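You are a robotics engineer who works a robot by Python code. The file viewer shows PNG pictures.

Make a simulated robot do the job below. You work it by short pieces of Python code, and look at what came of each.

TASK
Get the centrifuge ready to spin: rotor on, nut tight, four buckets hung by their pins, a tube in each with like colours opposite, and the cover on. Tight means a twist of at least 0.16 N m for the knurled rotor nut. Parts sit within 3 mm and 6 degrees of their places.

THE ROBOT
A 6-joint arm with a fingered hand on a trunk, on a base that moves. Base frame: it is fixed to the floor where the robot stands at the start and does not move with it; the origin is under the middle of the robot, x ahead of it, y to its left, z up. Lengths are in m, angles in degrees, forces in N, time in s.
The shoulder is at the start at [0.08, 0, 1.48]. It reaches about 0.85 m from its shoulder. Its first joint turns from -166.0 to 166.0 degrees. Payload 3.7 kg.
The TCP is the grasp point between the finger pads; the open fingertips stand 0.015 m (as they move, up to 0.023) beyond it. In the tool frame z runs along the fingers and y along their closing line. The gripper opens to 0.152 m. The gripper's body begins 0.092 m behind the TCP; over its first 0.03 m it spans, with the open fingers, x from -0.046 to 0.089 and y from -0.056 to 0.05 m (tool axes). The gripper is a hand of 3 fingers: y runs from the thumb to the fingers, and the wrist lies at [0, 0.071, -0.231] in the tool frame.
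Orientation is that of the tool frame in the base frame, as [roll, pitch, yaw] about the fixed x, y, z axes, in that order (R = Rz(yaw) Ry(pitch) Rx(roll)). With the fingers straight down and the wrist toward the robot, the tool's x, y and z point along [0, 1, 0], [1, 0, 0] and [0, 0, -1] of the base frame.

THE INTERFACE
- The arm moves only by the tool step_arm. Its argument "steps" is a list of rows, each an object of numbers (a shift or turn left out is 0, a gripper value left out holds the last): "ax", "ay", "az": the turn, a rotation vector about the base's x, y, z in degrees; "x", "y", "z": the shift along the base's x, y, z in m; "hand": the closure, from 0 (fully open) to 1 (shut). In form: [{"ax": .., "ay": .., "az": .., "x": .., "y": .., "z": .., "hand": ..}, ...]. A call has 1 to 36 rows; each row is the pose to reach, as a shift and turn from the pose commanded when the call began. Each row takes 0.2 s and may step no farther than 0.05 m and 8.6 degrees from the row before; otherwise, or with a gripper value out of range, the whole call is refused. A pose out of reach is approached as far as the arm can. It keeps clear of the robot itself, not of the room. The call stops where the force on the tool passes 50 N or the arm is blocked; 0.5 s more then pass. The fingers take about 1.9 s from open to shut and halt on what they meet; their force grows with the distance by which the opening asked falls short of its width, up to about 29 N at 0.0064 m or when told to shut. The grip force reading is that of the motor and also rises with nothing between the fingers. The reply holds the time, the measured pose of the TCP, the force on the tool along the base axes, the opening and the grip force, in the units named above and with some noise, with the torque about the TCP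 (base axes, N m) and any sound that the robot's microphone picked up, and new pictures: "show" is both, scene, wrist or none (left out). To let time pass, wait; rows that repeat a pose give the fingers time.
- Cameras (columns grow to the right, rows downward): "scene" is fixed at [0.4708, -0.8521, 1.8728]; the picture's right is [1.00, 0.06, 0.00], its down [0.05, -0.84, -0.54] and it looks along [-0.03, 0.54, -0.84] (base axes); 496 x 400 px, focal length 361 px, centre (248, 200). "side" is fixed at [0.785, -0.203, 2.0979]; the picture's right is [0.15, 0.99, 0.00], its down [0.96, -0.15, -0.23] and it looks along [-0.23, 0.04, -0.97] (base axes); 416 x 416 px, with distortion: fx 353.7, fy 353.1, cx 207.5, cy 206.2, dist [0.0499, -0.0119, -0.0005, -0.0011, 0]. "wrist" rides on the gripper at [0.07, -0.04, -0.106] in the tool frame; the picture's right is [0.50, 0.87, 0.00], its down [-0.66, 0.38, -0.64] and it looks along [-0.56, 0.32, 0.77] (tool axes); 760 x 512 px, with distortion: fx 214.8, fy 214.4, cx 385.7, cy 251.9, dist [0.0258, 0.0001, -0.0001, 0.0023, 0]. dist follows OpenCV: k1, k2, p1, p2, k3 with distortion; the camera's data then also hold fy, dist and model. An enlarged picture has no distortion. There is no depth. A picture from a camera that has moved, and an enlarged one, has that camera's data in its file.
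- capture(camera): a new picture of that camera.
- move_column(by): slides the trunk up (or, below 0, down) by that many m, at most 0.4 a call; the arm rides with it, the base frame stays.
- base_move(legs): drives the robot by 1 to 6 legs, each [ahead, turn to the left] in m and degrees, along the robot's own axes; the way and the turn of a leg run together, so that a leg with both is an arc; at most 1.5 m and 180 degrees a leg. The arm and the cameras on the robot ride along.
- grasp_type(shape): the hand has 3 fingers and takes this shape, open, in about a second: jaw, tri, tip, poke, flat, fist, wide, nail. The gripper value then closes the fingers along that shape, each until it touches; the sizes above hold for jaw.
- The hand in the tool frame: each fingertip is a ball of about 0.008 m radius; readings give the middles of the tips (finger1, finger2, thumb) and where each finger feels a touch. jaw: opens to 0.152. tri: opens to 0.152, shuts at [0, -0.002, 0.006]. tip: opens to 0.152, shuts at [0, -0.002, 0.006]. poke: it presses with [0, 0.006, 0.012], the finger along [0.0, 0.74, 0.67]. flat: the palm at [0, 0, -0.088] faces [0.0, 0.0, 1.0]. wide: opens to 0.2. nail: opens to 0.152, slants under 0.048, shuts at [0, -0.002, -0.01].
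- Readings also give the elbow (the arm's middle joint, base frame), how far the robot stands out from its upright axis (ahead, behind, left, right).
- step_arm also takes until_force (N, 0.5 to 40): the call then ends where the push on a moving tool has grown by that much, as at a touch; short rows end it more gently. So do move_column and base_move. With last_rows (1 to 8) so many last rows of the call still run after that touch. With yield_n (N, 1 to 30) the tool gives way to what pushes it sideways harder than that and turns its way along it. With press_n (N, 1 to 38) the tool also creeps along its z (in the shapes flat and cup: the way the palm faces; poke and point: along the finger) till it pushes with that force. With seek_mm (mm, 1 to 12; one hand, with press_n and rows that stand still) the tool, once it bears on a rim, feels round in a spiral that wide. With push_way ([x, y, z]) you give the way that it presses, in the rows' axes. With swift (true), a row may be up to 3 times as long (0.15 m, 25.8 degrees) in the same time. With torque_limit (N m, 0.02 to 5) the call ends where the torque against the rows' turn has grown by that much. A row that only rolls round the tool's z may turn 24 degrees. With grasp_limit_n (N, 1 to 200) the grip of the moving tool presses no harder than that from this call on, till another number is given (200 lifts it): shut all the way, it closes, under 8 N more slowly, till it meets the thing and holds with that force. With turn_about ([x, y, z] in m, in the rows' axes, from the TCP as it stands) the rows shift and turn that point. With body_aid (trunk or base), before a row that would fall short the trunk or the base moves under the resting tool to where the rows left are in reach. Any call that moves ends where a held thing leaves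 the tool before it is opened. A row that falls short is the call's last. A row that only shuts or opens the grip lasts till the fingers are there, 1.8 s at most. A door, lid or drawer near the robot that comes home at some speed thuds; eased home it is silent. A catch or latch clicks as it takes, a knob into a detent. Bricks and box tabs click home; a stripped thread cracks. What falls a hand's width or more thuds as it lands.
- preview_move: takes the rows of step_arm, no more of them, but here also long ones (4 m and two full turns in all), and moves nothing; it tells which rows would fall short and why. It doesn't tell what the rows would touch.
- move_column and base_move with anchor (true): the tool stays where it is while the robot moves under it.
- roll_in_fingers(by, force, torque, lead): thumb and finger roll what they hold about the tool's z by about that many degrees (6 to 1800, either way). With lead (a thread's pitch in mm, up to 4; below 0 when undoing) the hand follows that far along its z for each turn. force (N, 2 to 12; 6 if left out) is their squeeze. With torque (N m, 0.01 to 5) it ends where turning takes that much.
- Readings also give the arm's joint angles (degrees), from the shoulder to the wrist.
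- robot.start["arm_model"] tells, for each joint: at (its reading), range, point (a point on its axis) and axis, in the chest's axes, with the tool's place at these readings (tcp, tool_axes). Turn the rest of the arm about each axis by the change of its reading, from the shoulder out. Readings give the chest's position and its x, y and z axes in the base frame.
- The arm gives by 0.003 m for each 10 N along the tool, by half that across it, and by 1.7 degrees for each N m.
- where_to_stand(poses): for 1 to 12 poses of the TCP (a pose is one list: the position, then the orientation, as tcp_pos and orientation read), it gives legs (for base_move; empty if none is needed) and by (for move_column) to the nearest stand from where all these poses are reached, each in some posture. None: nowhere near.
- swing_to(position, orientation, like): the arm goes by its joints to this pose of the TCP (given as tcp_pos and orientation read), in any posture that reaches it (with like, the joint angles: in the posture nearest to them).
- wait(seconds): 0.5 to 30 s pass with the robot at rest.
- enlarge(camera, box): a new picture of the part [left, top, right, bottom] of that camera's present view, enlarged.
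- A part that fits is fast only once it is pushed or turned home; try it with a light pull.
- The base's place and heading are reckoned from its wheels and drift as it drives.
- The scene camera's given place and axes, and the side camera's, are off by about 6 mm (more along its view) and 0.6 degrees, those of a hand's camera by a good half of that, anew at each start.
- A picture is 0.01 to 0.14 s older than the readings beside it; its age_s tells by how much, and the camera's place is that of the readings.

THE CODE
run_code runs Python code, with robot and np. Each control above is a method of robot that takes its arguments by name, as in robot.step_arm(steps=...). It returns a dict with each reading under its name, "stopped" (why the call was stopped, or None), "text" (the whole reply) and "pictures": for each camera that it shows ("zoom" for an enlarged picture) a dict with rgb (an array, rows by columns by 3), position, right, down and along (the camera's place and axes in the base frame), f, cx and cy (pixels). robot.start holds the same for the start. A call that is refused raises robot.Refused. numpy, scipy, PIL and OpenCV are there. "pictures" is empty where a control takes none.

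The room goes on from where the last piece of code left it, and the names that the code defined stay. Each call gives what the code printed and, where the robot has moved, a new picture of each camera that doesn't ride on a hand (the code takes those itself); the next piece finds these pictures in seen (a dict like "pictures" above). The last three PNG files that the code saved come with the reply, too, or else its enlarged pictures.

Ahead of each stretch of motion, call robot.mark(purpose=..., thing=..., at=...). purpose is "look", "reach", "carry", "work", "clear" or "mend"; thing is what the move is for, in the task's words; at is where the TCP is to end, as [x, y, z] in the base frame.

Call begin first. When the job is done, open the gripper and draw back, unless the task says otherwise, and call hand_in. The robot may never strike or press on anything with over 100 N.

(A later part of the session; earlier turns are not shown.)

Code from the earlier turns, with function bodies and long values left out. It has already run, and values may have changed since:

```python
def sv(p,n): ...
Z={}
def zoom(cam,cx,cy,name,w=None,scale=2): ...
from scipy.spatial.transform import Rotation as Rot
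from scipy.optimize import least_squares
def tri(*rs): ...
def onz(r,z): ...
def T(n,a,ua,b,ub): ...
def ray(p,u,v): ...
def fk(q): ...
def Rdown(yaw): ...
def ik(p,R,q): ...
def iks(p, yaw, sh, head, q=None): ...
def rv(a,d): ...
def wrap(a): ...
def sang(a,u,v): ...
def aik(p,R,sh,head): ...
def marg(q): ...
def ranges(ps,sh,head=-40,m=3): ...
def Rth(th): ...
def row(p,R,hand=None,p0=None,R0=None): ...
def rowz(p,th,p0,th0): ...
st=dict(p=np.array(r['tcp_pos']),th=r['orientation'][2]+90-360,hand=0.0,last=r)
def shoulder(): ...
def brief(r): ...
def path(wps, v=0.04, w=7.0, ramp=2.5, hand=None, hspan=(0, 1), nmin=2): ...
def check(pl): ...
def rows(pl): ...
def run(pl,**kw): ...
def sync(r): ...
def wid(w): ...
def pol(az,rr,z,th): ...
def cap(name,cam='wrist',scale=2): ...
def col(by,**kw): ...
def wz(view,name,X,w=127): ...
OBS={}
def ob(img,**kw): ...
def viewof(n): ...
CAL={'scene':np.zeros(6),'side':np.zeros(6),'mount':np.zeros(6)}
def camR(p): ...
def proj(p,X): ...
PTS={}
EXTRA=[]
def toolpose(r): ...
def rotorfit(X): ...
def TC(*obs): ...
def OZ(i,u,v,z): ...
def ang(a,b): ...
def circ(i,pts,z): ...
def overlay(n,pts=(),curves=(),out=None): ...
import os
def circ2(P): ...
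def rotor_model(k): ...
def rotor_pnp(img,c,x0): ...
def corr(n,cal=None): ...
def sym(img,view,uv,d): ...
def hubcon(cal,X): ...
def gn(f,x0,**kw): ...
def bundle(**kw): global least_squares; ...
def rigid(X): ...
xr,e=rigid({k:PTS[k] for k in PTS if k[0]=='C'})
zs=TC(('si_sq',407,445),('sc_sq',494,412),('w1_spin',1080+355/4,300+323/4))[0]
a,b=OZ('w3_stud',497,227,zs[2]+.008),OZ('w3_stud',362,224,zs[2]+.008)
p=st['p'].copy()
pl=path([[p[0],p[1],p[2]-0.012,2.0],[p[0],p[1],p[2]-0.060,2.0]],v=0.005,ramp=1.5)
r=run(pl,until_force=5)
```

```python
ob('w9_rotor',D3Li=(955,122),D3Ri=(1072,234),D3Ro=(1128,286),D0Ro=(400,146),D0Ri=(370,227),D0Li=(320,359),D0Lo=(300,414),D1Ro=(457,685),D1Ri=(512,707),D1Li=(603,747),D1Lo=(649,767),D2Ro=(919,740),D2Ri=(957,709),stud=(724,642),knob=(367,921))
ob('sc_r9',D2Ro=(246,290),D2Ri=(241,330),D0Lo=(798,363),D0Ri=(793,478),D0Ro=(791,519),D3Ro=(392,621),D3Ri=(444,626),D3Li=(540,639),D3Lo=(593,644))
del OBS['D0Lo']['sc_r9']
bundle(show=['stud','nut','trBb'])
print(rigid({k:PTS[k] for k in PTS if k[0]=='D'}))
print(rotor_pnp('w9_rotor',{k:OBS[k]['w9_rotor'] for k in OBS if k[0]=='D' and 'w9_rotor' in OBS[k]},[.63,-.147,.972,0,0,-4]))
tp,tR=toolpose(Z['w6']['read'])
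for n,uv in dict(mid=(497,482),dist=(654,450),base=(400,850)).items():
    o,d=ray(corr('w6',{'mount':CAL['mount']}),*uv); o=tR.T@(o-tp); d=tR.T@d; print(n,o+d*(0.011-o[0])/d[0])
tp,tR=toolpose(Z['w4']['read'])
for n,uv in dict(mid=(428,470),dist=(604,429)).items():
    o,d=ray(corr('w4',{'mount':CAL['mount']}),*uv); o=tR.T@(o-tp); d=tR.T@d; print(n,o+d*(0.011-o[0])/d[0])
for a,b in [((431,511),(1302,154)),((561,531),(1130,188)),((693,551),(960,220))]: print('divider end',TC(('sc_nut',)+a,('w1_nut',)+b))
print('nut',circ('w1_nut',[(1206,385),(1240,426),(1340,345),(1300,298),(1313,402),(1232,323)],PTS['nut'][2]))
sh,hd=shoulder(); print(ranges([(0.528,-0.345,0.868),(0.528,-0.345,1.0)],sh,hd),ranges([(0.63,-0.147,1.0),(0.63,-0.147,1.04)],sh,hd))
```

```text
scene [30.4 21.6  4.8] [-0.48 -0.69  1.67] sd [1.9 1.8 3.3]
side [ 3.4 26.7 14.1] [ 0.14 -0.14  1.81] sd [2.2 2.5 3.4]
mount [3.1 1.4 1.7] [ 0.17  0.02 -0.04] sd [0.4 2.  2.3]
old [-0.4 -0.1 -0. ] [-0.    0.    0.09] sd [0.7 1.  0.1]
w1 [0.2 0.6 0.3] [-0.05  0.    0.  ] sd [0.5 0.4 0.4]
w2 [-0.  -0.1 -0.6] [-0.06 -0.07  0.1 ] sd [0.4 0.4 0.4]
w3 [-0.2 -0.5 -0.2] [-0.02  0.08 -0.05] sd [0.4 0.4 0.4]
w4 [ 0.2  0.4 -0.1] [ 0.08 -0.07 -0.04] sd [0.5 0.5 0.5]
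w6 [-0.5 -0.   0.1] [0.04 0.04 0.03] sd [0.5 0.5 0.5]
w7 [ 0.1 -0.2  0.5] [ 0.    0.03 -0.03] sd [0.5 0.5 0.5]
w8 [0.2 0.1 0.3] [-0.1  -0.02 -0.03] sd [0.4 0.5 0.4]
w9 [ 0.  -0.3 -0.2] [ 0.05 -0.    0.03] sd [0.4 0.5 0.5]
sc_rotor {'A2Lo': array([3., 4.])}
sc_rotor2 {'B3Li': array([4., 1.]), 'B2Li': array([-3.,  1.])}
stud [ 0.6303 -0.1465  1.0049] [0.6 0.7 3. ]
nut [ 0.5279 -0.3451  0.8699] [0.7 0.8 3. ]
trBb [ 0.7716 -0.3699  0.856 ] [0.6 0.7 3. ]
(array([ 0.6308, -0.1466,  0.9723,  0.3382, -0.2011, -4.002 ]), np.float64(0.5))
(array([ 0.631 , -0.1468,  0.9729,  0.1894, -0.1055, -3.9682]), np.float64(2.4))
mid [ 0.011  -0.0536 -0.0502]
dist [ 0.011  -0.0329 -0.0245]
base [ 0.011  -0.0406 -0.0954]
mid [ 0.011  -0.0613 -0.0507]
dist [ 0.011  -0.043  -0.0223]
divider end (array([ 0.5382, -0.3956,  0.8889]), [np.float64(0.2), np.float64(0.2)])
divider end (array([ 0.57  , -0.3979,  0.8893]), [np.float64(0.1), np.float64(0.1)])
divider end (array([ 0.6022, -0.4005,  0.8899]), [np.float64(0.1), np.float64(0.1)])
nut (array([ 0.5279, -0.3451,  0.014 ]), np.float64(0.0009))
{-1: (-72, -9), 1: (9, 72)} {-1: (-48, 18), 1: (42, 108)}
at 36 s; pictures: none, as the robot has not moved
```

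```python
SP=np.array([0.6305,-0.1466]); ZT=0.8555
def sd_cyl(P,c,rad,z0,z1):
    d=np.stack([np.linalg.norm(P[:,:2]-c,axis=1)-rad,np.maximum(P[:,2]-z1,z0-P[:,2])],1); return np.linalg.norm(np.maximum(d,0),axis=1)+np.minimum(d.max(1),0)
def sd_ring(P,c,r0,r1,z1):
    rr=np.linalg.norm(P[:,:2]-c,axis=1); d=np.stack([np.abs(rr-(r0+r1)/2)-(r1-r0)/2,P[:,2]-z1],1); return np.linalg.norm(np.maximum(d,0),axis=1)+np.minimum(d.max(1),0)
def sd_box(P,c,h,R):
    d=np.abs((P-c)@R)-h; return np.linalg.norm(np.maximum(d,0),axis=1)+np.minimum(d.max(1),0)
Rz=lambda a:rv(np.array([0,0,1.]),a)
OB={'bowl':lambda P:sd_ring(P,SP,0.114,0.131,0.985),'stud':lambda P:sd_cyl(P,SP,0.004,0.9,1.005),'hub':lambda P:sd_cyl(P,SP,0.016,0.9,0.994),
 'rotor':lambda P:sd_cyl(P,SP,0.076,0.961,0.9727),
 'trackk':lambda P:sd_box(P,np.array([0.684,-0.341,0.874]),np.array([0.09,0.022,0.018]),Rz(-4.8)),
 'brack':lambda P:sd_box(P,np.array([0.7326,-0.494,0.868]),np.array([0.025,0.095,0.0135]),Rz(-4.1)),
 'div':lambda P:sd_box(P,np.array([0.60,-0.442,0.872]),np.array([0.068,0.056,0.018]),Rz(-4.8)),
 'card':lambda P:sd_box(P,np.array([0.882,-0.02,0.987]),np.array([0.152,0.21,0.004]),Rz(-4.5)@rv(np.array([0,1.,0]),-58))}
for k in ('t0','t1','t2','t3'): OB[k]=(lambda c:lambda P:sd_cyl(P,c,0.008,0.86,0.9435))(PTS[k][:2].copy())
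for k in ('b0','b1','b2','b3'): OB[k]=(lambda c:lambda P:sd_cyl(P,c,0.011,0.86,0.924))(PTS[k][:2].copy())
def handspheres(q,w):
    rt=w/2+0.008; S=[]
    for a in (0,120,240):
        e=np.array([np.cos(np.radians(q[3]+a)),np.sin(np.radians(q[3]+a)),0])
        J=[(rt,-0.006,0.008),(0.0329+(rt-0.02)*0.72,0.023,0.012),(0.0536+(rt-0.02)*0.55,0.0505,0.014),(0.04,0.095,0.014)]
        for j in range(3):
            for t in (0,.33,.66):
                x=np.array(J[j])*(1-t)+np.array(J[j+1])*t; S.append(np.r_[q[:3]+e*x[0]+[0,0,x[1]],x[2]])
    a=np.radians(q[3]-60); S.append(np.r_[q[:3]+[0.083*np.cos(a),0.083*np.sin(a),0.11],0.02]); S.append(np.r_[q[:3]+[0,0,0.14],0.055])
    return np.array(S)
def clear(pl,held=None,skip=(),w=None):
    best={}; h=st['hand']; prev=np.r_[st['p'],st['th']]
    for i,(q,hh) in enumerate(pl):
        h=h if hh is None else hh
        for qq in ((prev+q)/2,q):
            S=handspheres(qq,w if w is not None else 0.152*(1-h))
            if held is not None: S=np.vstack([S,[np.r_[qq[:3]+[0,0,-z],held[1]] for z in np.linspace(0.006,held[0]-held[1],8)]])
            for k,f in OB.items():
                if k in skip: continue
                d=(f(S[:,:3])-S[:,3]).min()
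                if k not in best or d<best[k][0]: best[k]=(d,i)
        prev=q
    return {k:(round(float(d)*1000),i) for k,(d,i) in best.items() if d<0.03}
robot.mark(purpose='clear',thing='rotor',at=[0.631,-0.153,1.03])
r=run([(np.r_[st['p'],st['th']],wid(0.048))]); print(r['fingertips'])
N=PTS['nut']
pl=path([[st['p'][0]-0.001,st['p'][1]-0.001,1.022,0],[0.60,-0.21,1.035,-8],[0.555,-0.305,1.015,-20],[N[0]+0.002,N[1]+0.002,0.955,-25],[N[0],N[1],0.90,-25]],v=0.03)
print(check(pl),clear(pl))
```

```text
time_s:37.7 | tcp_pos:[0.6315, -0.1526, 0.9896] | orientation:[-179.8, 0.0, -88.2] | contact_force:[0.1, -0.8, 0.8] | torque:[-0.05, 0.03, 0.01] | gripper_width:0.0501 | grip_force:0.0 | joint angles:[-84.5, 7.8, 0.0, 106.4, -20.7, -79.4, -149.9] | stopped: None
    {'mean force': [-0.46, -0.02, 0.25], "joints allow a turn about the tool's z of": [70.0, -20.0]}
[[0.0278, 0.0161, 0.0061], [-0.0294, 0.0167, 0.0058], [-0.0003, -0.0322, 0.0065]]
(14, np.float64(14.7), 7, array([ -68.,  -10.,  132.,  -23.,  -89., -149.])) {'bowl': (22, 7), 'stud': (14, 1), 'hub': (2, 0), 'rotor': (7, 0), 'trackk': (26, 13), 'div': (16, 13), 't0': (27, 13)}
at 38 s; pictures: scene, side
```

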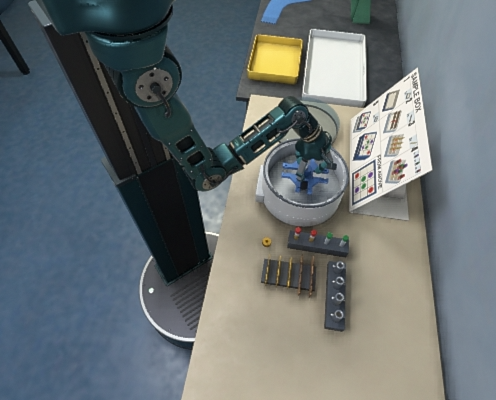

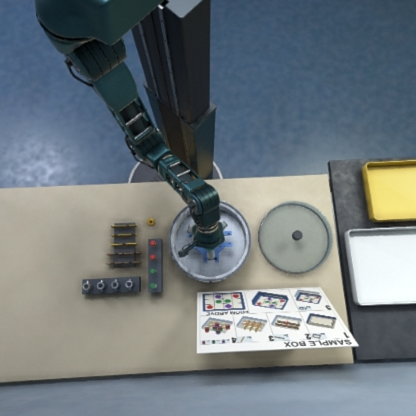

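```python
robot.mark(purpose='reach',thing='rotor nut',at=[0.528,-0.345,0.870])
r=run(pl); print(r['fingertips'])
cap('w10'); Z['w10']['read']=r; wz('w10','w10_nut',N,w=200)
overlay('w10',[PTS[k] for k in ('nut','b0','b1','t0','t1','t2','t3','stud','brD','brC','trA','trB','trC','trD')])
zoom('side',209,238,'si_r10')
```

```text
time_s:40.9 | tcp_pos:[0.5275, -0.3437, 0.8994] | orientation:[179.8, 0.1, -114.6] | contact_force:[-0.2, -0.2, -0.2] | torque:[-0.02, -0.01, -0.01] | gripper_width:0.0495 | grip_force:0.0 | joint angles:[-59.8, -19.7, 0.0, 114.1, -24.2, -62.0, -140.3] | stopped: None
    {"joints allow a turn about the tool's z of": [80.0, -20.0]}
[[0.0278, 0.0161, 0.0061], [-0.0284, 0.0153, 0.0058], [-0.0003, -0.0322, 0.0065]]
at 41 s; pictures: scene, side, w10_nut.png, w10.png, si_r10.png
```

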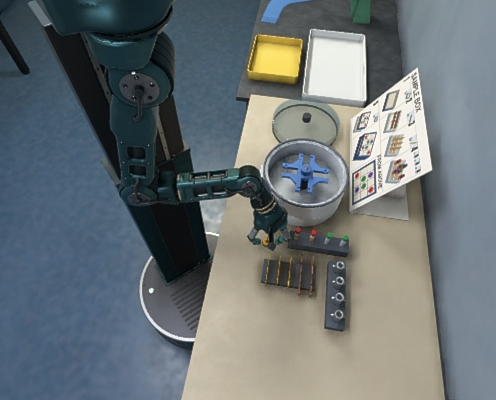

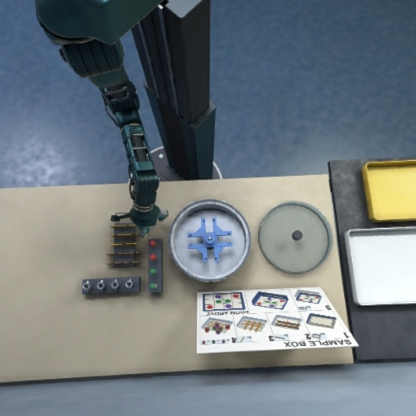

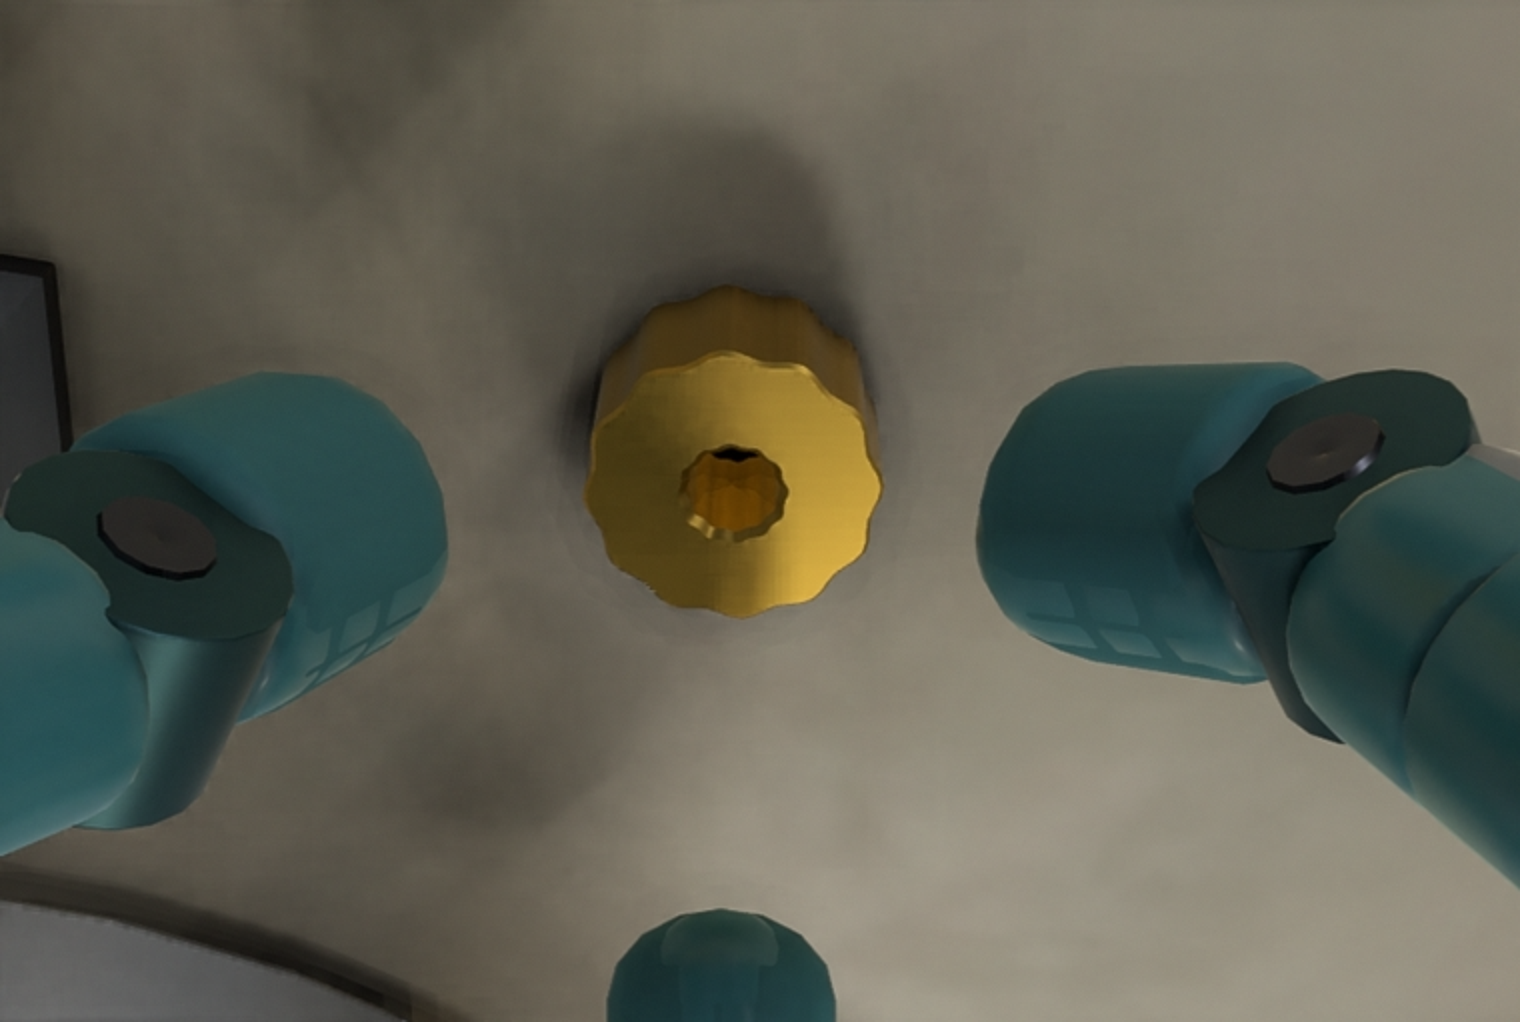

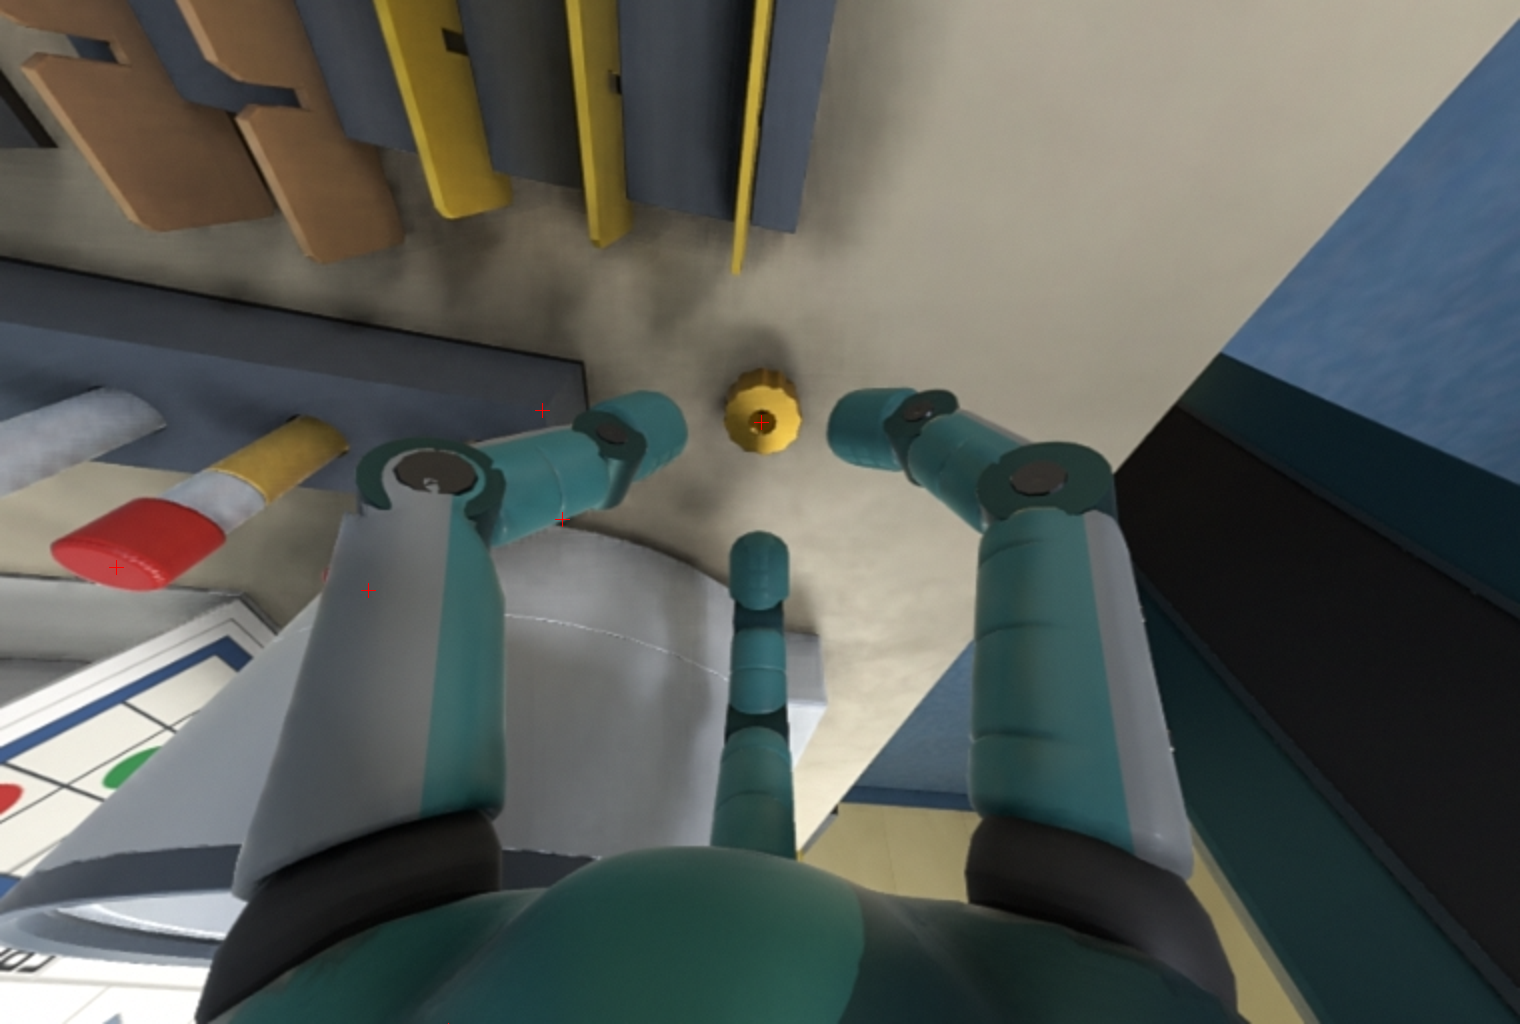

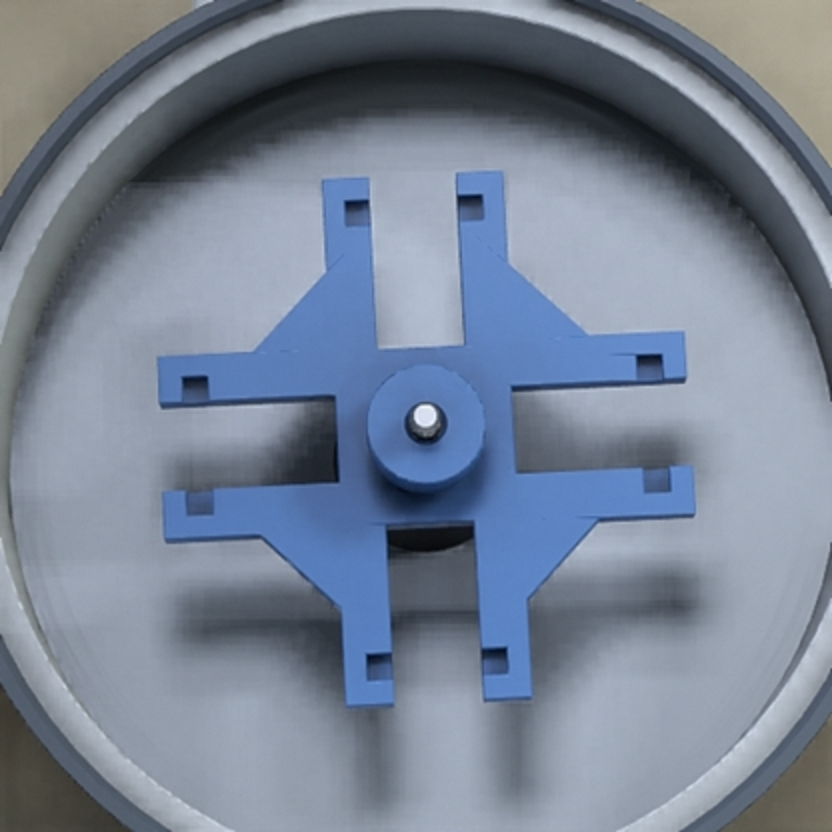

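```python
Nn=OZ('w10_nut',733,494,N[2]); print(Nn)
def meas(): return np.array(st['last']['tcp_pos'])
d=Nn[:2]-meas()[:2]; p=st['p'].copy(); print(d)
pl=path([[p[0]+d[0],p[1]+d[1],0.885,-25],[p[0]+d[0],p[1]+d[1],0.8655,-25]],v=0.004,ramp=2,hand=wid(0.042),hspan=(0,0.5)); print(check(pl),clear(pl))
r=run(pl,until_force=2); print(r['fingertips'])
```

```text
[ 0.5275 -0.3453  0.8699]
[ 0.     -0.0016]
(11, np.float64(31.7), 0, array([ -59.,  -20.,  114.,  -24.,  -62., -140.])) {'trackk': (13, 10), 'div': (6, 10), 't0': (27, 0)}
time_s:43.8 | tcp_pos:[0.5272, -0.3467, 0.8655] | orientation:[179.9, 0.2, -114.6] | contact_force:[0.4, 0.0, 1.5] | torque:[-0.01, -0.01, -0.04] | gripper_width:0.0427 | grip_force:0.1 | joint angles:[-58.6, -19.2, 0.0, 106.3, -25.3, -54.8, -138.1] | stopped: stopped in row 11: the force on the tool changed by as much as was asked; the commanded pose now lies on the row's line, as far along as the tool got
    {'touch': [None, [-0.0244, 0.0149, 0.0155], None], "joints allow a turn about the tool's z of": [90.0, -20.0], 'stopped in row 11': "the force on the tool changed by as much as was asked; the commanded pose now lies on the row's line, as far along as the tool got"}
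[[0.0256, 0.0146, 0.0065], [-0.0263, 0.0148, 0.0055], [-0.0002, -0.0299, 0.0054]]
at 44 s; pictures: scene, side
```

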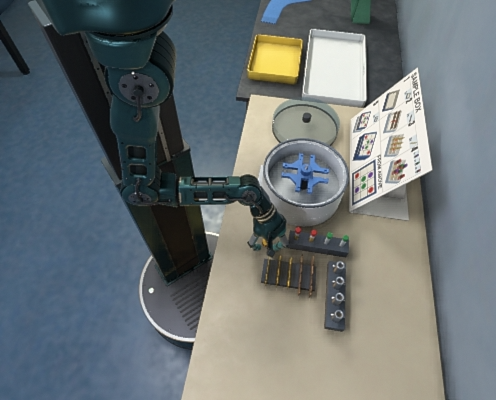

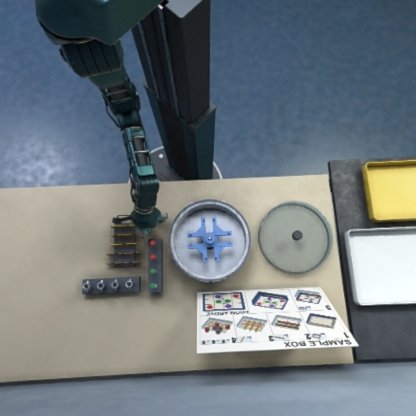

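```python
r=run([(np.r_[st['p']+[0,0,0.0007],st['th']],1.0)]*2,grasp_limit_n=10); print(r['fingertips'],circ2(r['fingertips']))
cap('w11'); Z['w11']['read']=r; wz('w11','w11_nut',N-[0,0,0.005],w=160); os.remove('w11.png')
o,d=ray(corr('w10_nut'),728,285); t=least_squares(lambda t:np.linalg.norm((o+d*t)[:2]-Nn[:2])-0.014,[0.15]).x; print('nut bottom',o+d*t)
ob('w10_nut',nut=(733,494)); ob('w10',t1=(117,567),trA=(542,411))
EXTRA.append(lambda cal,X:(X['trBb'][2]-0.8508)/0.0003)
bundle()
```

```text
time_s:45.1 | tcp_pos:[0.5281, -0.3461, 0.8668] | orientation:[179.9, 0.1, -114.6] | contact_force:[0.7, 0.5, 0.1] | torque:[0.04, 0.04, -0.01] | gripper_width:0.0225 | grip_force:7.1 | joint angles:[-58.6, -19.2, 0.0, 106.5, -25.3, -55.0, -138.1] | stopped: None
    {'touch': [[0.0117, 0.0069, 0.006], [-0.0119, 0.0059, 0.0062], [-0.0001, -0.0131, 0.0065]], "joints allow a turn about the tool's z of": [90.0, -20.0]}
[[0.0168, 0.0099, 0.0056], [-0.0165, 0.0099, 0.0058], [-0.0004, -0.0191, 0.0059]] [0.0001 0.0002 0.0193]
nut bottom [ 0.5294 -0.3592  0.855 ]
scene [30.4 21.4  0.1] [-0.49 -0.69  1.68] sd [1.8 1.8 1.7]
side [ 3.4 26.8  9.5] [ 0.14 -0.14  1.82] sd [2.2 2.5 1.9]
mount [ 3.1 -1.8  5.6] [ 0.17  0.02 -0.04] sd [0.4 0.6 0.6]
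old [-0.4 -0.2 -0. ] [-0.    0.    0.09] sd [0.7 1.  0.1]
w1 [0.2 0.6 0.3] [-0.05  0.01  0.01] sd [0.5 0.4 0.4]
w10 [ 0.1  0.1 -0.1] [ 0.01 -0.01 -0.02] sd [0.5 0.5 0.4]
w2 [-0.1 -0.1 -0.6] [-0.07 -0.07  0.11] sd [0.4 0.4 0.4]
w3 [-0.2 -0.5 -0.2] [-0.02  0.09 -0.05] sd [0.4 0.4 0.4]
w4 [ 0.2  0.3 -0.1] [ 0.08 -0.07 -0.04] sd [0.5 0.5 0.5]
w6 [-0.5 -0.   0. ] [0.04 0.03 0.04] sd [0.5 0.5 0.4]
w7 [ 0.1 -0.3  0.5] [ 0.    0.03 -0.03] sd [0.5 0.5 0.5]
w8 [0.1 0.1 0.3] [-0.1  -0.02 -0.03] sd [0.4 0.4 0.4]
w9 [-0.1 -0.3 -0.3] [0.05 0.   0.03] sd [0.4 0.4 0.5]
sc_rotor {'A2Lo': array([3., 4.])}
sc_rotor2 {'B3Li': array([4., 1.]), 'B2Li': array([-3.,  1.])}
hub [ 0.8999 -0.4011  0.8829] [0.6 0.8 0.6]
A2Lo [ 0.8243 -0.3957  0.8616] [0.6 0.7 0.5]
stud [ 0.6302 -0.1464  0.9998] [0.5 0.7 0.5]
nut [ 0.5277 -0.3451  0.8646] [0.6 0.7 0.6]
b0 [ 0.7374 -0.4254  0.9185] [0.6 0.7 0.4]
b1 [ 0.7341 -0.471   0.9185] [0.6 0.7 0.5]
b2 [ 0.7308 -0.5171  0.9186] [0.6 0.7 0.5]
b3 [ 0.7274 -0.5627  0.9185] [0.7 0.8 0.5]
t0 [ 0.6148 -0.335   0.938 ] [0.6 0.7 0.5]
t1 [ 0.6607 -0.3391  0.9379] [0.5 0.7 0.4]
t2 [ 0.7067 -0.3429  0.9382] [0.5 0.7 0.4]
t3 [ 0.7524 -0.3466  0.9381] [0.5 0.7 0.4]
knob [0.6433 0.1528 0.9163] [0.9 1.1 0.9]
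trBb [ 0.7716 -0.3699  0.8509] [0.5 0.7 0.3]
at 45 s; pictures: scene, side, w11_nut.png
```

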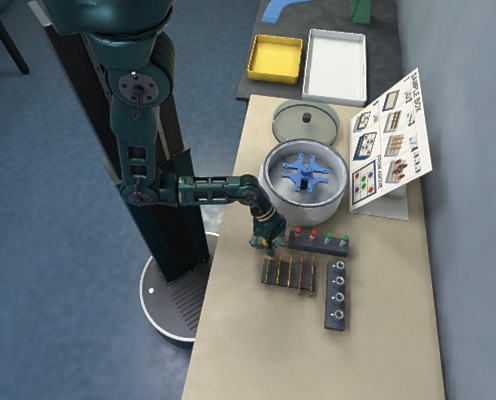

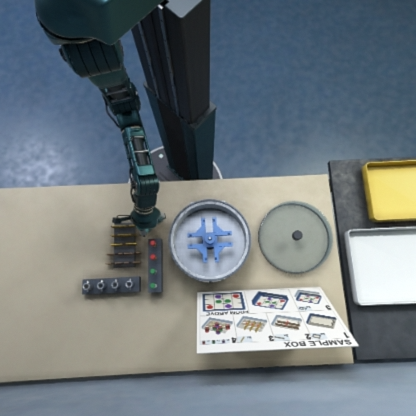

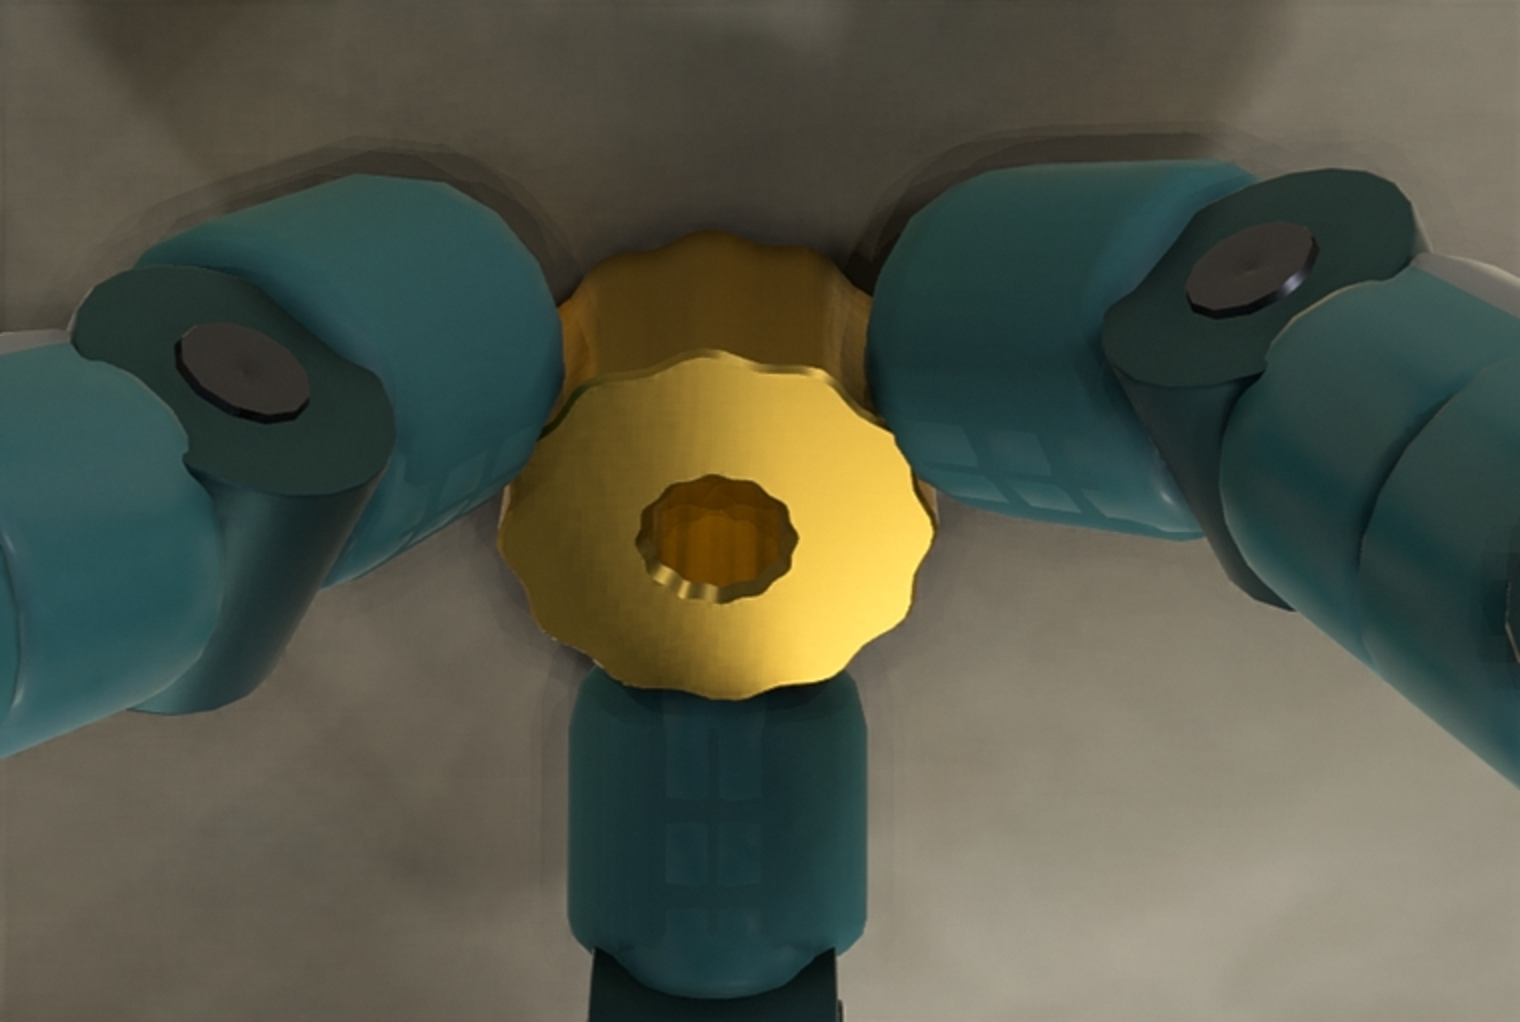

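```python
for k in list(OB): OB[k]=(lambda f:lambda P:f(P+[0,0,0.005]))(OB[k])
SP=PTS['stud'][:2].copy()
robot.mark(purpose='carry',thing='rotor nut',at=[0.630,-0.146,1.015])
p=st['p']
pl=path([[p[0],p[1],0.90,-25],[0.534,-0.337,0.96,-22],[0.558,-0.295,1.02,-12],[0.605,-0.195,1.04,5],[SP[0],SP[1],1.026,12]],v=0.03); print(check(pl),clear(pl,held=(0.017,0.014),w=0.023))
r=run(pl); print(r['fingertips'],circ2(r['fingertips']))
cap('w12'); Z['w12']['read']=r; wz('w12','w12_nut',st['p']-[0,0,0.02],w=260); os.remove('w12.png')
zoom('scene',306,163,'sc_n12',w=50)
```

```text
(14, np.float64(10.3), 13, array([ -84.,    9.,  113.,  -14.,  -84., -162.])) {'bowl': (29, 7), 'stud': (6, 13), 'hub': (17, 13), 'trackk': (21, 0), 'div': (11, 0), 't0': (30, 0)}
time_s:48.4 | tcp_pos:[0.6319, -0.143, 1.0246] | orientation:[-179.8, 0.0, -78.4] | contact_force:[0.2, 0.3, -0.3] | torque:[-0.02, -0.02, -0.02] | gripper_width:0.0229 | grip_force:6.8 | joint angles:[-83.9, 9.7, 0.0, 112.2, -14.1, -84.0, -161.2] | stopped: None
    {'touch': [[0.0127, 0.0072, 0.0059], [-0.0108, 0.0054, 0.0062], [0.0003, -0.0131, 0.0067]], "joints allow a turn about the tool's z of": [70.0, -10.0]}
[[0.0168, 0.0099, 0.0056], [-0.0163, 0.0089, 0.006], [-0.0004, -0.0191, 0.0059]] [ 0.0005 -0.0001  0.0191]
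at 48 s; pictures: scene, side, w12_nut.png, sc_n12.png
```

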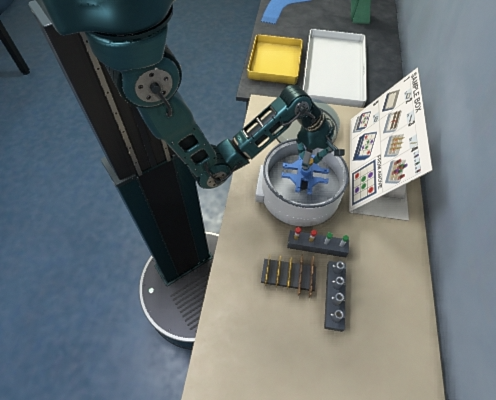

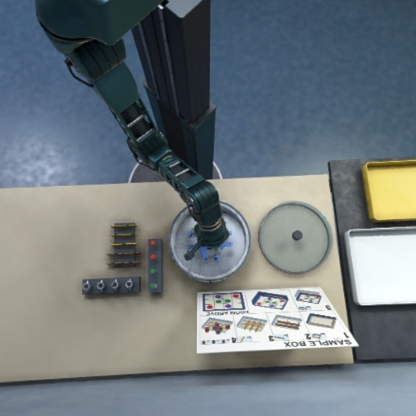

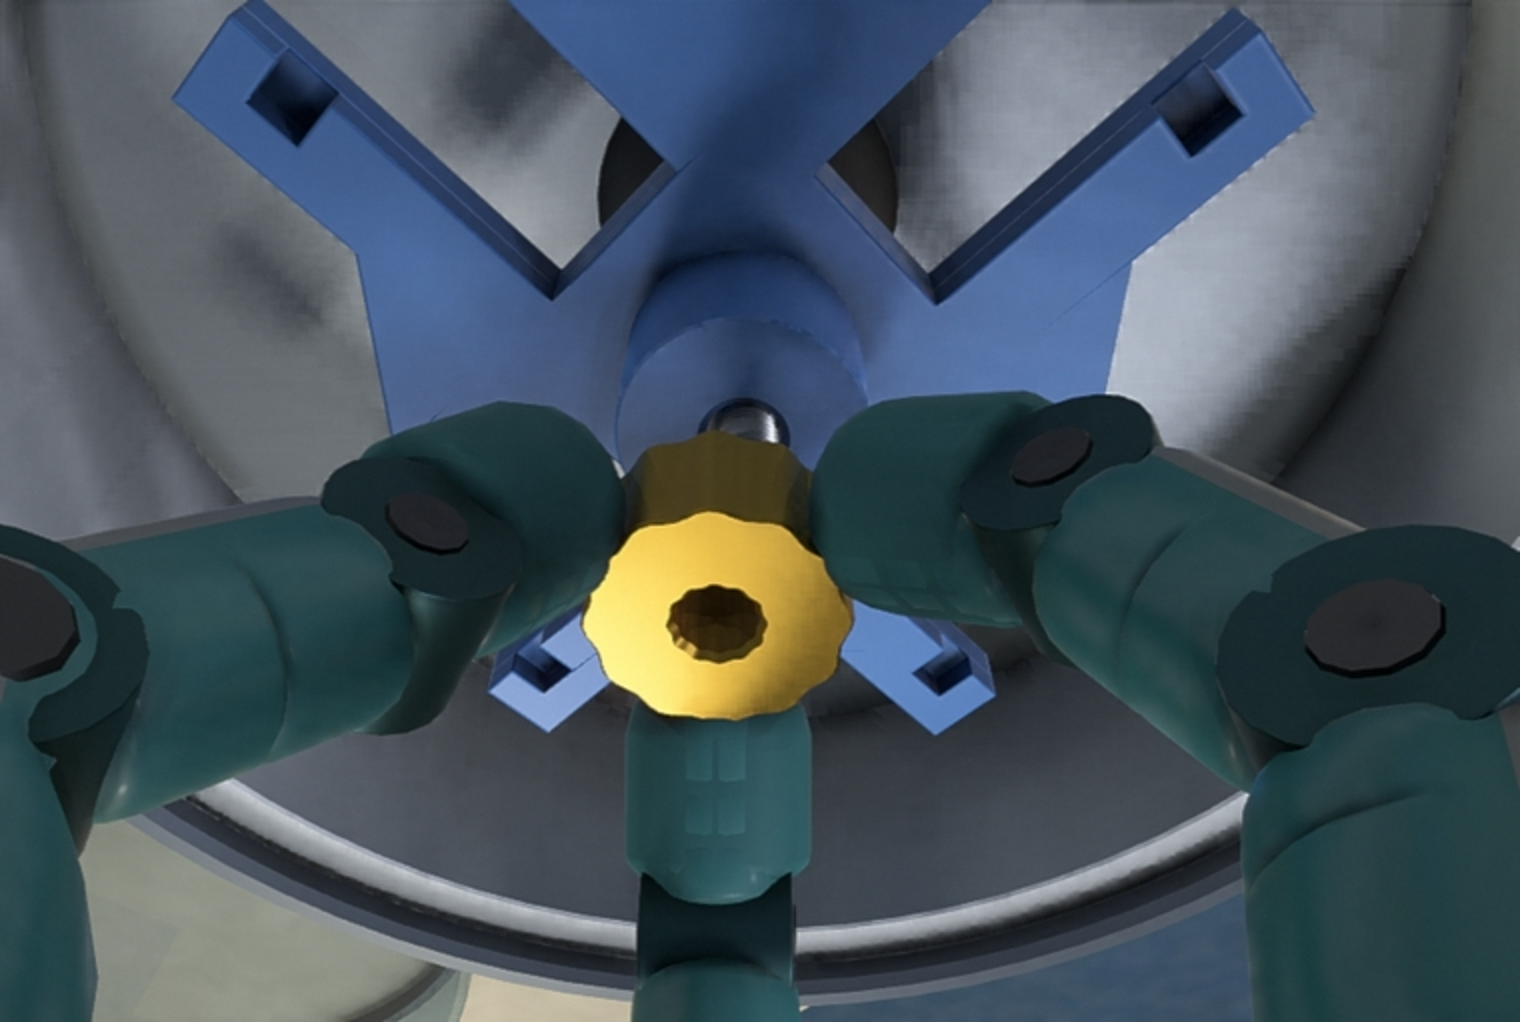

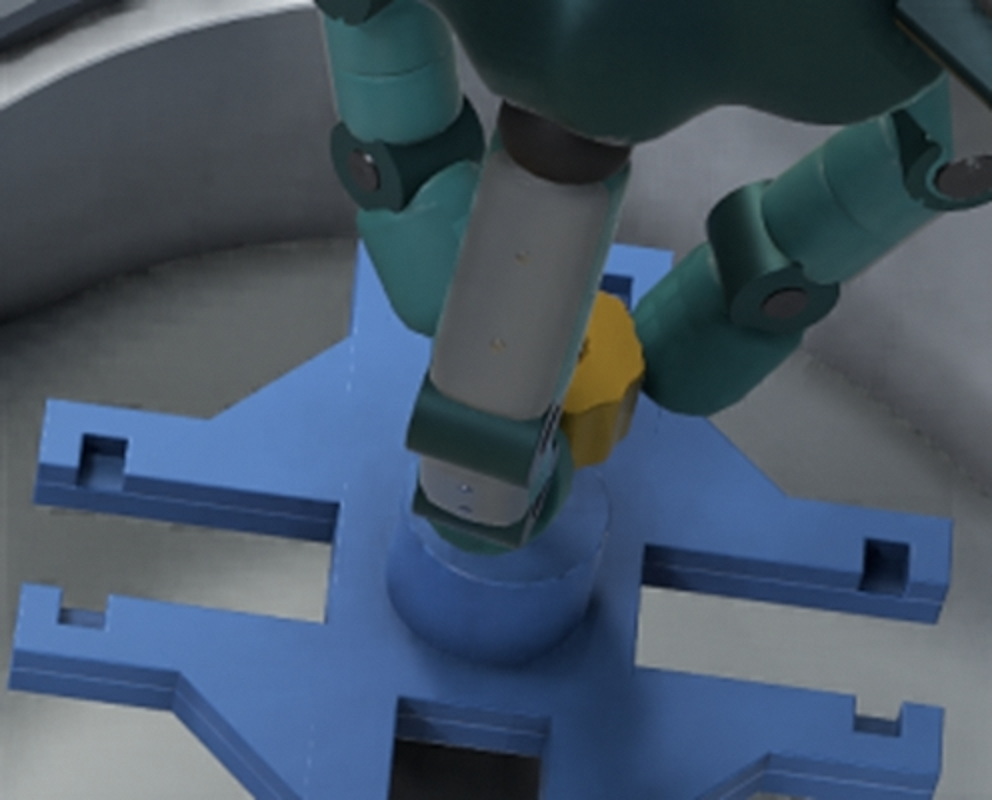

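```python
c=dict(A0Li=(231,14),A0Lo=(173,98),A3Ri=(1261,28),A3Ro=(1315,116),A0Lr=(552,300),A3Rr=(937,304),A1Li=(488,692),A1Lo=(548,732),A2Ro=(936,735),A2Ri=(996,697))
x,e=rotor_pnp('w12_nut',c,[.63,-.147,.967,0,0,-4]); print(x,e)
tp,tR=toolpose(Z['w11']['read']); nin=tR.T@(OZ('w11_nut',717,539,PTS['nut'][2])-tp); print('nut in tool',nin)
tp,tR=toolpose(Z['w12']['read']); nn=OZ('w12_nut',716,624,tp[2]-nin[2]); print('nut',nn,tR.T@(nn-tp),'nut - rotor',nn[:2]-x[:2],'nut - stud',nn[:2]-SP)
print('hub',circ('w12_nut',[(616,440),(640,362),(742,317),(820,340),(866,410)],0.9886))
```

```text
[ 0.6308 -0.1476  0.9679  0.3917  0.0908 -3.9903] 3.7
nut in tool [-0.0007  0.0012  0.0022]
nut [ 0.6306 -0.1437  1.0224] [0.0004 0.0014 0.0022] nut - rotor [-0.0002  0.0039] nut - stud [0.0004 0.0027]
hub (array([ 0.631 , -0.1477,  0.0156]), np.float64(0.0001))
at 48 s; pictures: none, as the robot has not moved
```

```python
p=st['p'].copy()
pl=path([[p[0]-0.0007,p[1]-0.0038,p[2]-0.004,12],[p[0]-0.0007,p[1]-0.0038,p[2]-0.018,12]],v=0.003,ramp=1.5); print(check(pl))
r=run(pl,until_force=3); print(r['fingertips'])
cap('w13'); Z['w13']['read']=r; wz('w13','w13_nut',st['p']-[0,0,0.02],w=260); os.remove('w13.png')
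```

```text
(8, np.float64(10.1), 1, array([ -83.,    9.,  113.,  -14.,  -84., -162.]))
time_s:50.2 | tcp_pos:[0.6322, -0.1479, 1.0179] | orientation:[-179.8, 0.0, -78.4] | contact_force:[0.0, 0.7, 0.0] | torque:[-0.01, 0.01, -0.01] | gripper_width:0.023 | grip_force:8.3 | joint angles:[-83.2, 8.5, 0.0, 111.4, -13.8, -82.0, -161.2] | stopped: stopped in row 7: the force on the tool changed by as much as was asked; the commanded pose now lies on the row's line, as far along as the tool got
    {'touch': [[0.0128, 0.0068, 0.0065], [-0.0111, 0.0056, 0.0059], [-0.0007, -0.0141, 0.0057]], "joints allow a turn about the tool's z of": [70.0, -10.0], 'stopped in row 7': "the force on the tool changed by as much as was asked; the commanded pose now lies on the row's line, as far along as the tool got"}
[[0.0168, 0.0099, 0.0056], [-0.0163, 0.0089, 0.006], [-0.0004, -0.0191, 0.0059]]
at 50 s; pictures: scene, side, w13_nut.png
```

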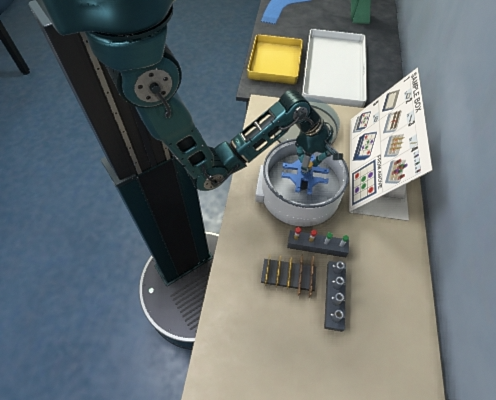

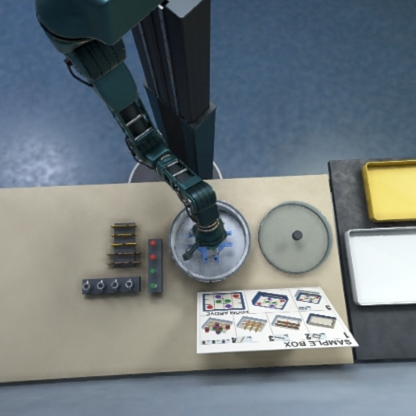

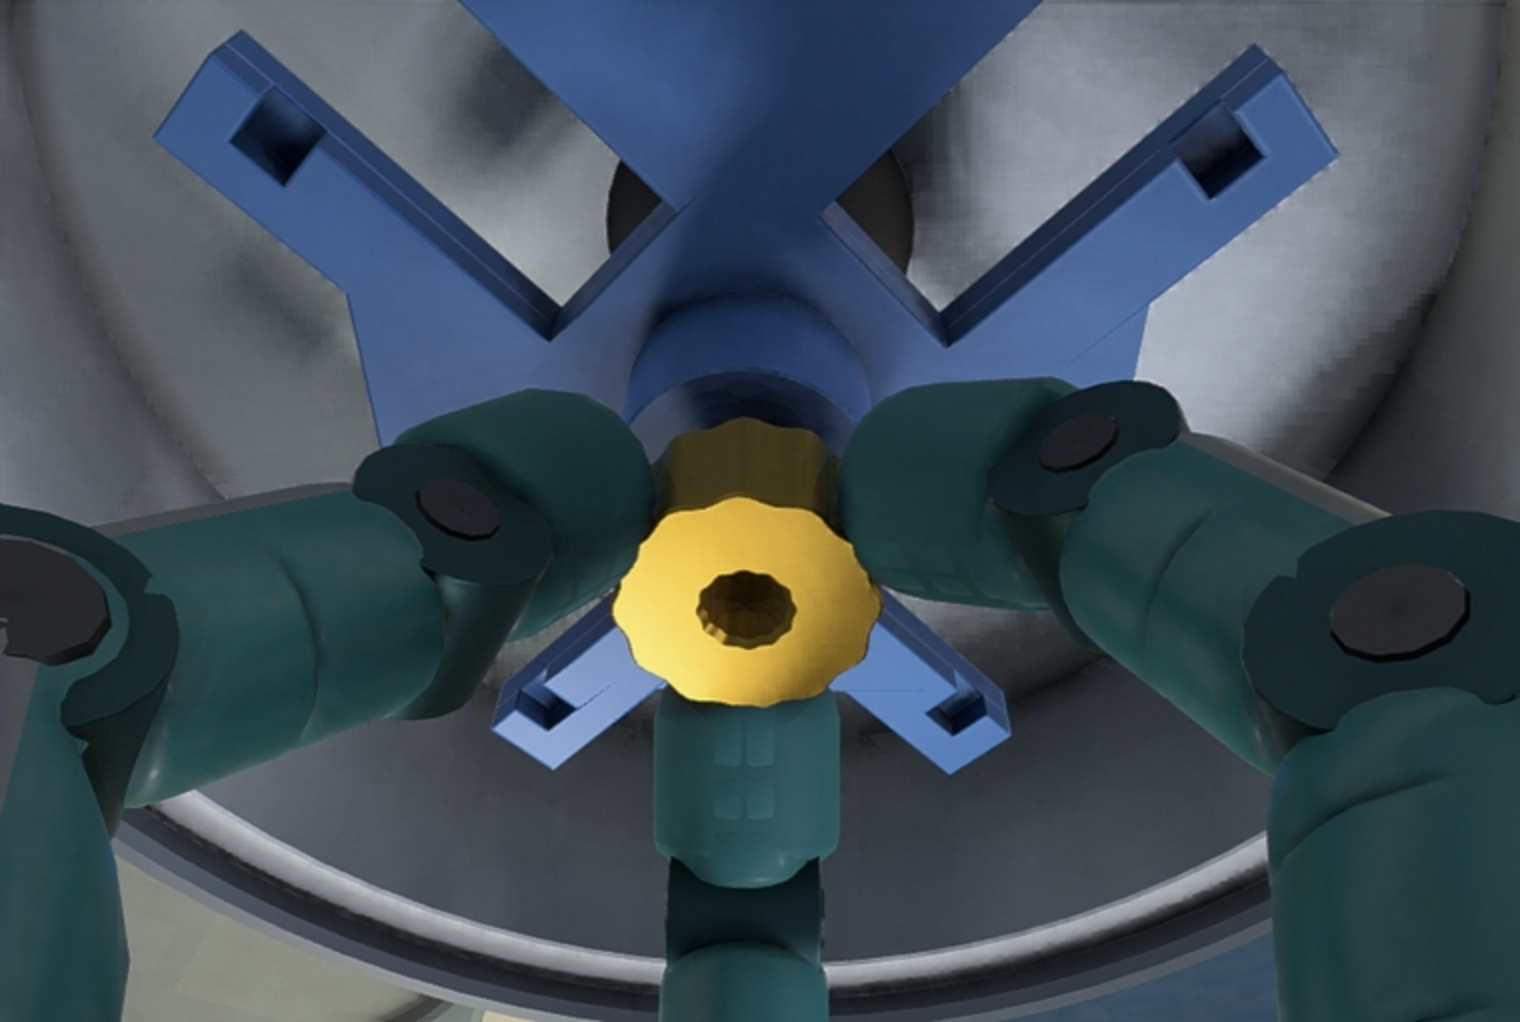

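```python
c=dict(A0Li=(211,55),A0Lo=(154,137),A3Ri=(1285,70),A3Ro=(1339,155),A0Lr=(552,341),A3Rr=(947,347),A1Li=(491,729),A1Lo=(553,770),A2Ro=(950,775),A2Ri=(1012,736))
x,e=rotor_pnp('w13_nut',c,[.63,-.147,.967,0,0,-4]); print(x,e)
tp,tR=toolpose(Z['w13']['read']); nn=OZ('w13_nut',746,610,tp[2]-nin[2]); print('nut',nn,tR.T@(nn-tp),'nut - rotor',nn[:2]-x[:2])
print('hub',circ('w13_nut',[(628,425),(680,385),(748,370),(815,385),(855,410)],0.9886))
for im,pts,z in (('w11_nut',[(498,537),(936,531),(718,349),(724,701)],PTS['nut'][2]),('w13_nut',[(612,607),(882,604),(744,497),(750,708)],nn[2])): print(circ(im,pts,z))
```

```text
[ 0.6306 -0.1475  0.9681  0.1256  0.0667 -3.999 ] 2.3
nut [ 0.6316 -0.1501  1.0157] [0.002  0.0011 0.0022] nut - rotor [ 0.001  -0.0025]
hub (array([ 0.6287, -0.1464,  0.0174]), np.float64(0.0001))
(array([ 0.5273, -0.3451,  0.0141]), np.float64(0.0001))
(array([ 0.6315, -0.1502,  0.0136]), np.float64(0.0001))
at 50 s; pictures: none, as the robot has not moved
```

```python
CT=[];CR=[]
for v in ['w1','w2','w3','w4','w5','w6','w7','w8','w9','w10','w11','w12','w13']:
    tp,tR=toolpose(Z[v]['read']); CT.append(tR.T@(Z[v]['position']-tp)); CR.append(tR.T@camR(Z[v])); print(v,CT[-1],Z[v]['age_s'])
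CAMT=np.median(CT,0); CAMR=Rot.from_matrix(np.array(CR)).mean().as_matrix(); print(CAMT,CAMR.T)
def toolpic(n):
    R=camR(Z[n])@CAMR.T; return Z[n]['position']-R@CAMT,R
for im,uv in (('w11_nut',(717,539)),('w12_nut',(716,624)),('w13_nut',(746,610))):
    tp,tR=toolpic(im); o,d=ray(corr(im),*uv); o=tR.T@(o-tp); d=tR.T@d; print(im,tp,o+d*(0.0022-o[2])/d[2],Z[im]['f'])
print(Z['w13']['position'],Z['w13_nut']['position'])
```

```text
w1 [ 0.0714 -0.0393 -0.1061] 0.099
w2 [ 0.0701 -0.0398 -0.1069] 0.085
w3 [ 0.0698 -0.0397 -0.1062] 0.079
w4 [ 0.0708 -0.0388 -0.1052] 0.082
w5 [ 0.07   -0.0399 -0.1063] 0.092
w6 [ 0.0697 -0.0402 -0.106 ] 0.075
w7 [ 0.072  -0.0385 -0.1048] 0.091
w8 [ 0.0708 -0.0391 -0.1056] 0.091
w9 [ 0.0688 -0.0399 -0.1056] 0.077
w10 [ 0.0697 -0.0393 -0.1073] 0.081
w11 [ 0.0702 -0.0388 -0.1067] 0.107
w12 [ 0.0723 -0.039  -0.1075] 0.097
w13 [ 0.0717 -0.0381 -0.1037] 0.087
[ 0.0702 -0.0393 -0.1061] [[ 0.5     0.866   0.0011]
 [-0.6622  0.3831 -0.644 ]
 [-0.5582  0.3213  0.765 ]]
w11_nut [ 0.5276 -0.3462  0.8672] [-0.0006  0.0006  0.0022] 1016.5
w12_nut [ 0.632  -0.1453  1.026 ] [-0.0008  0.0005  0.0022] 629.4
w13_nut [ 0.6314 -0.1494  1.0156] [-0.0009  0.0007  0.0022] 625.7
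[ 0.6836 -0.2105  1.1217] [ 0.6836 -0.2105  1.1217]
at 50 s; pictures: none, as the robot has not moved
```

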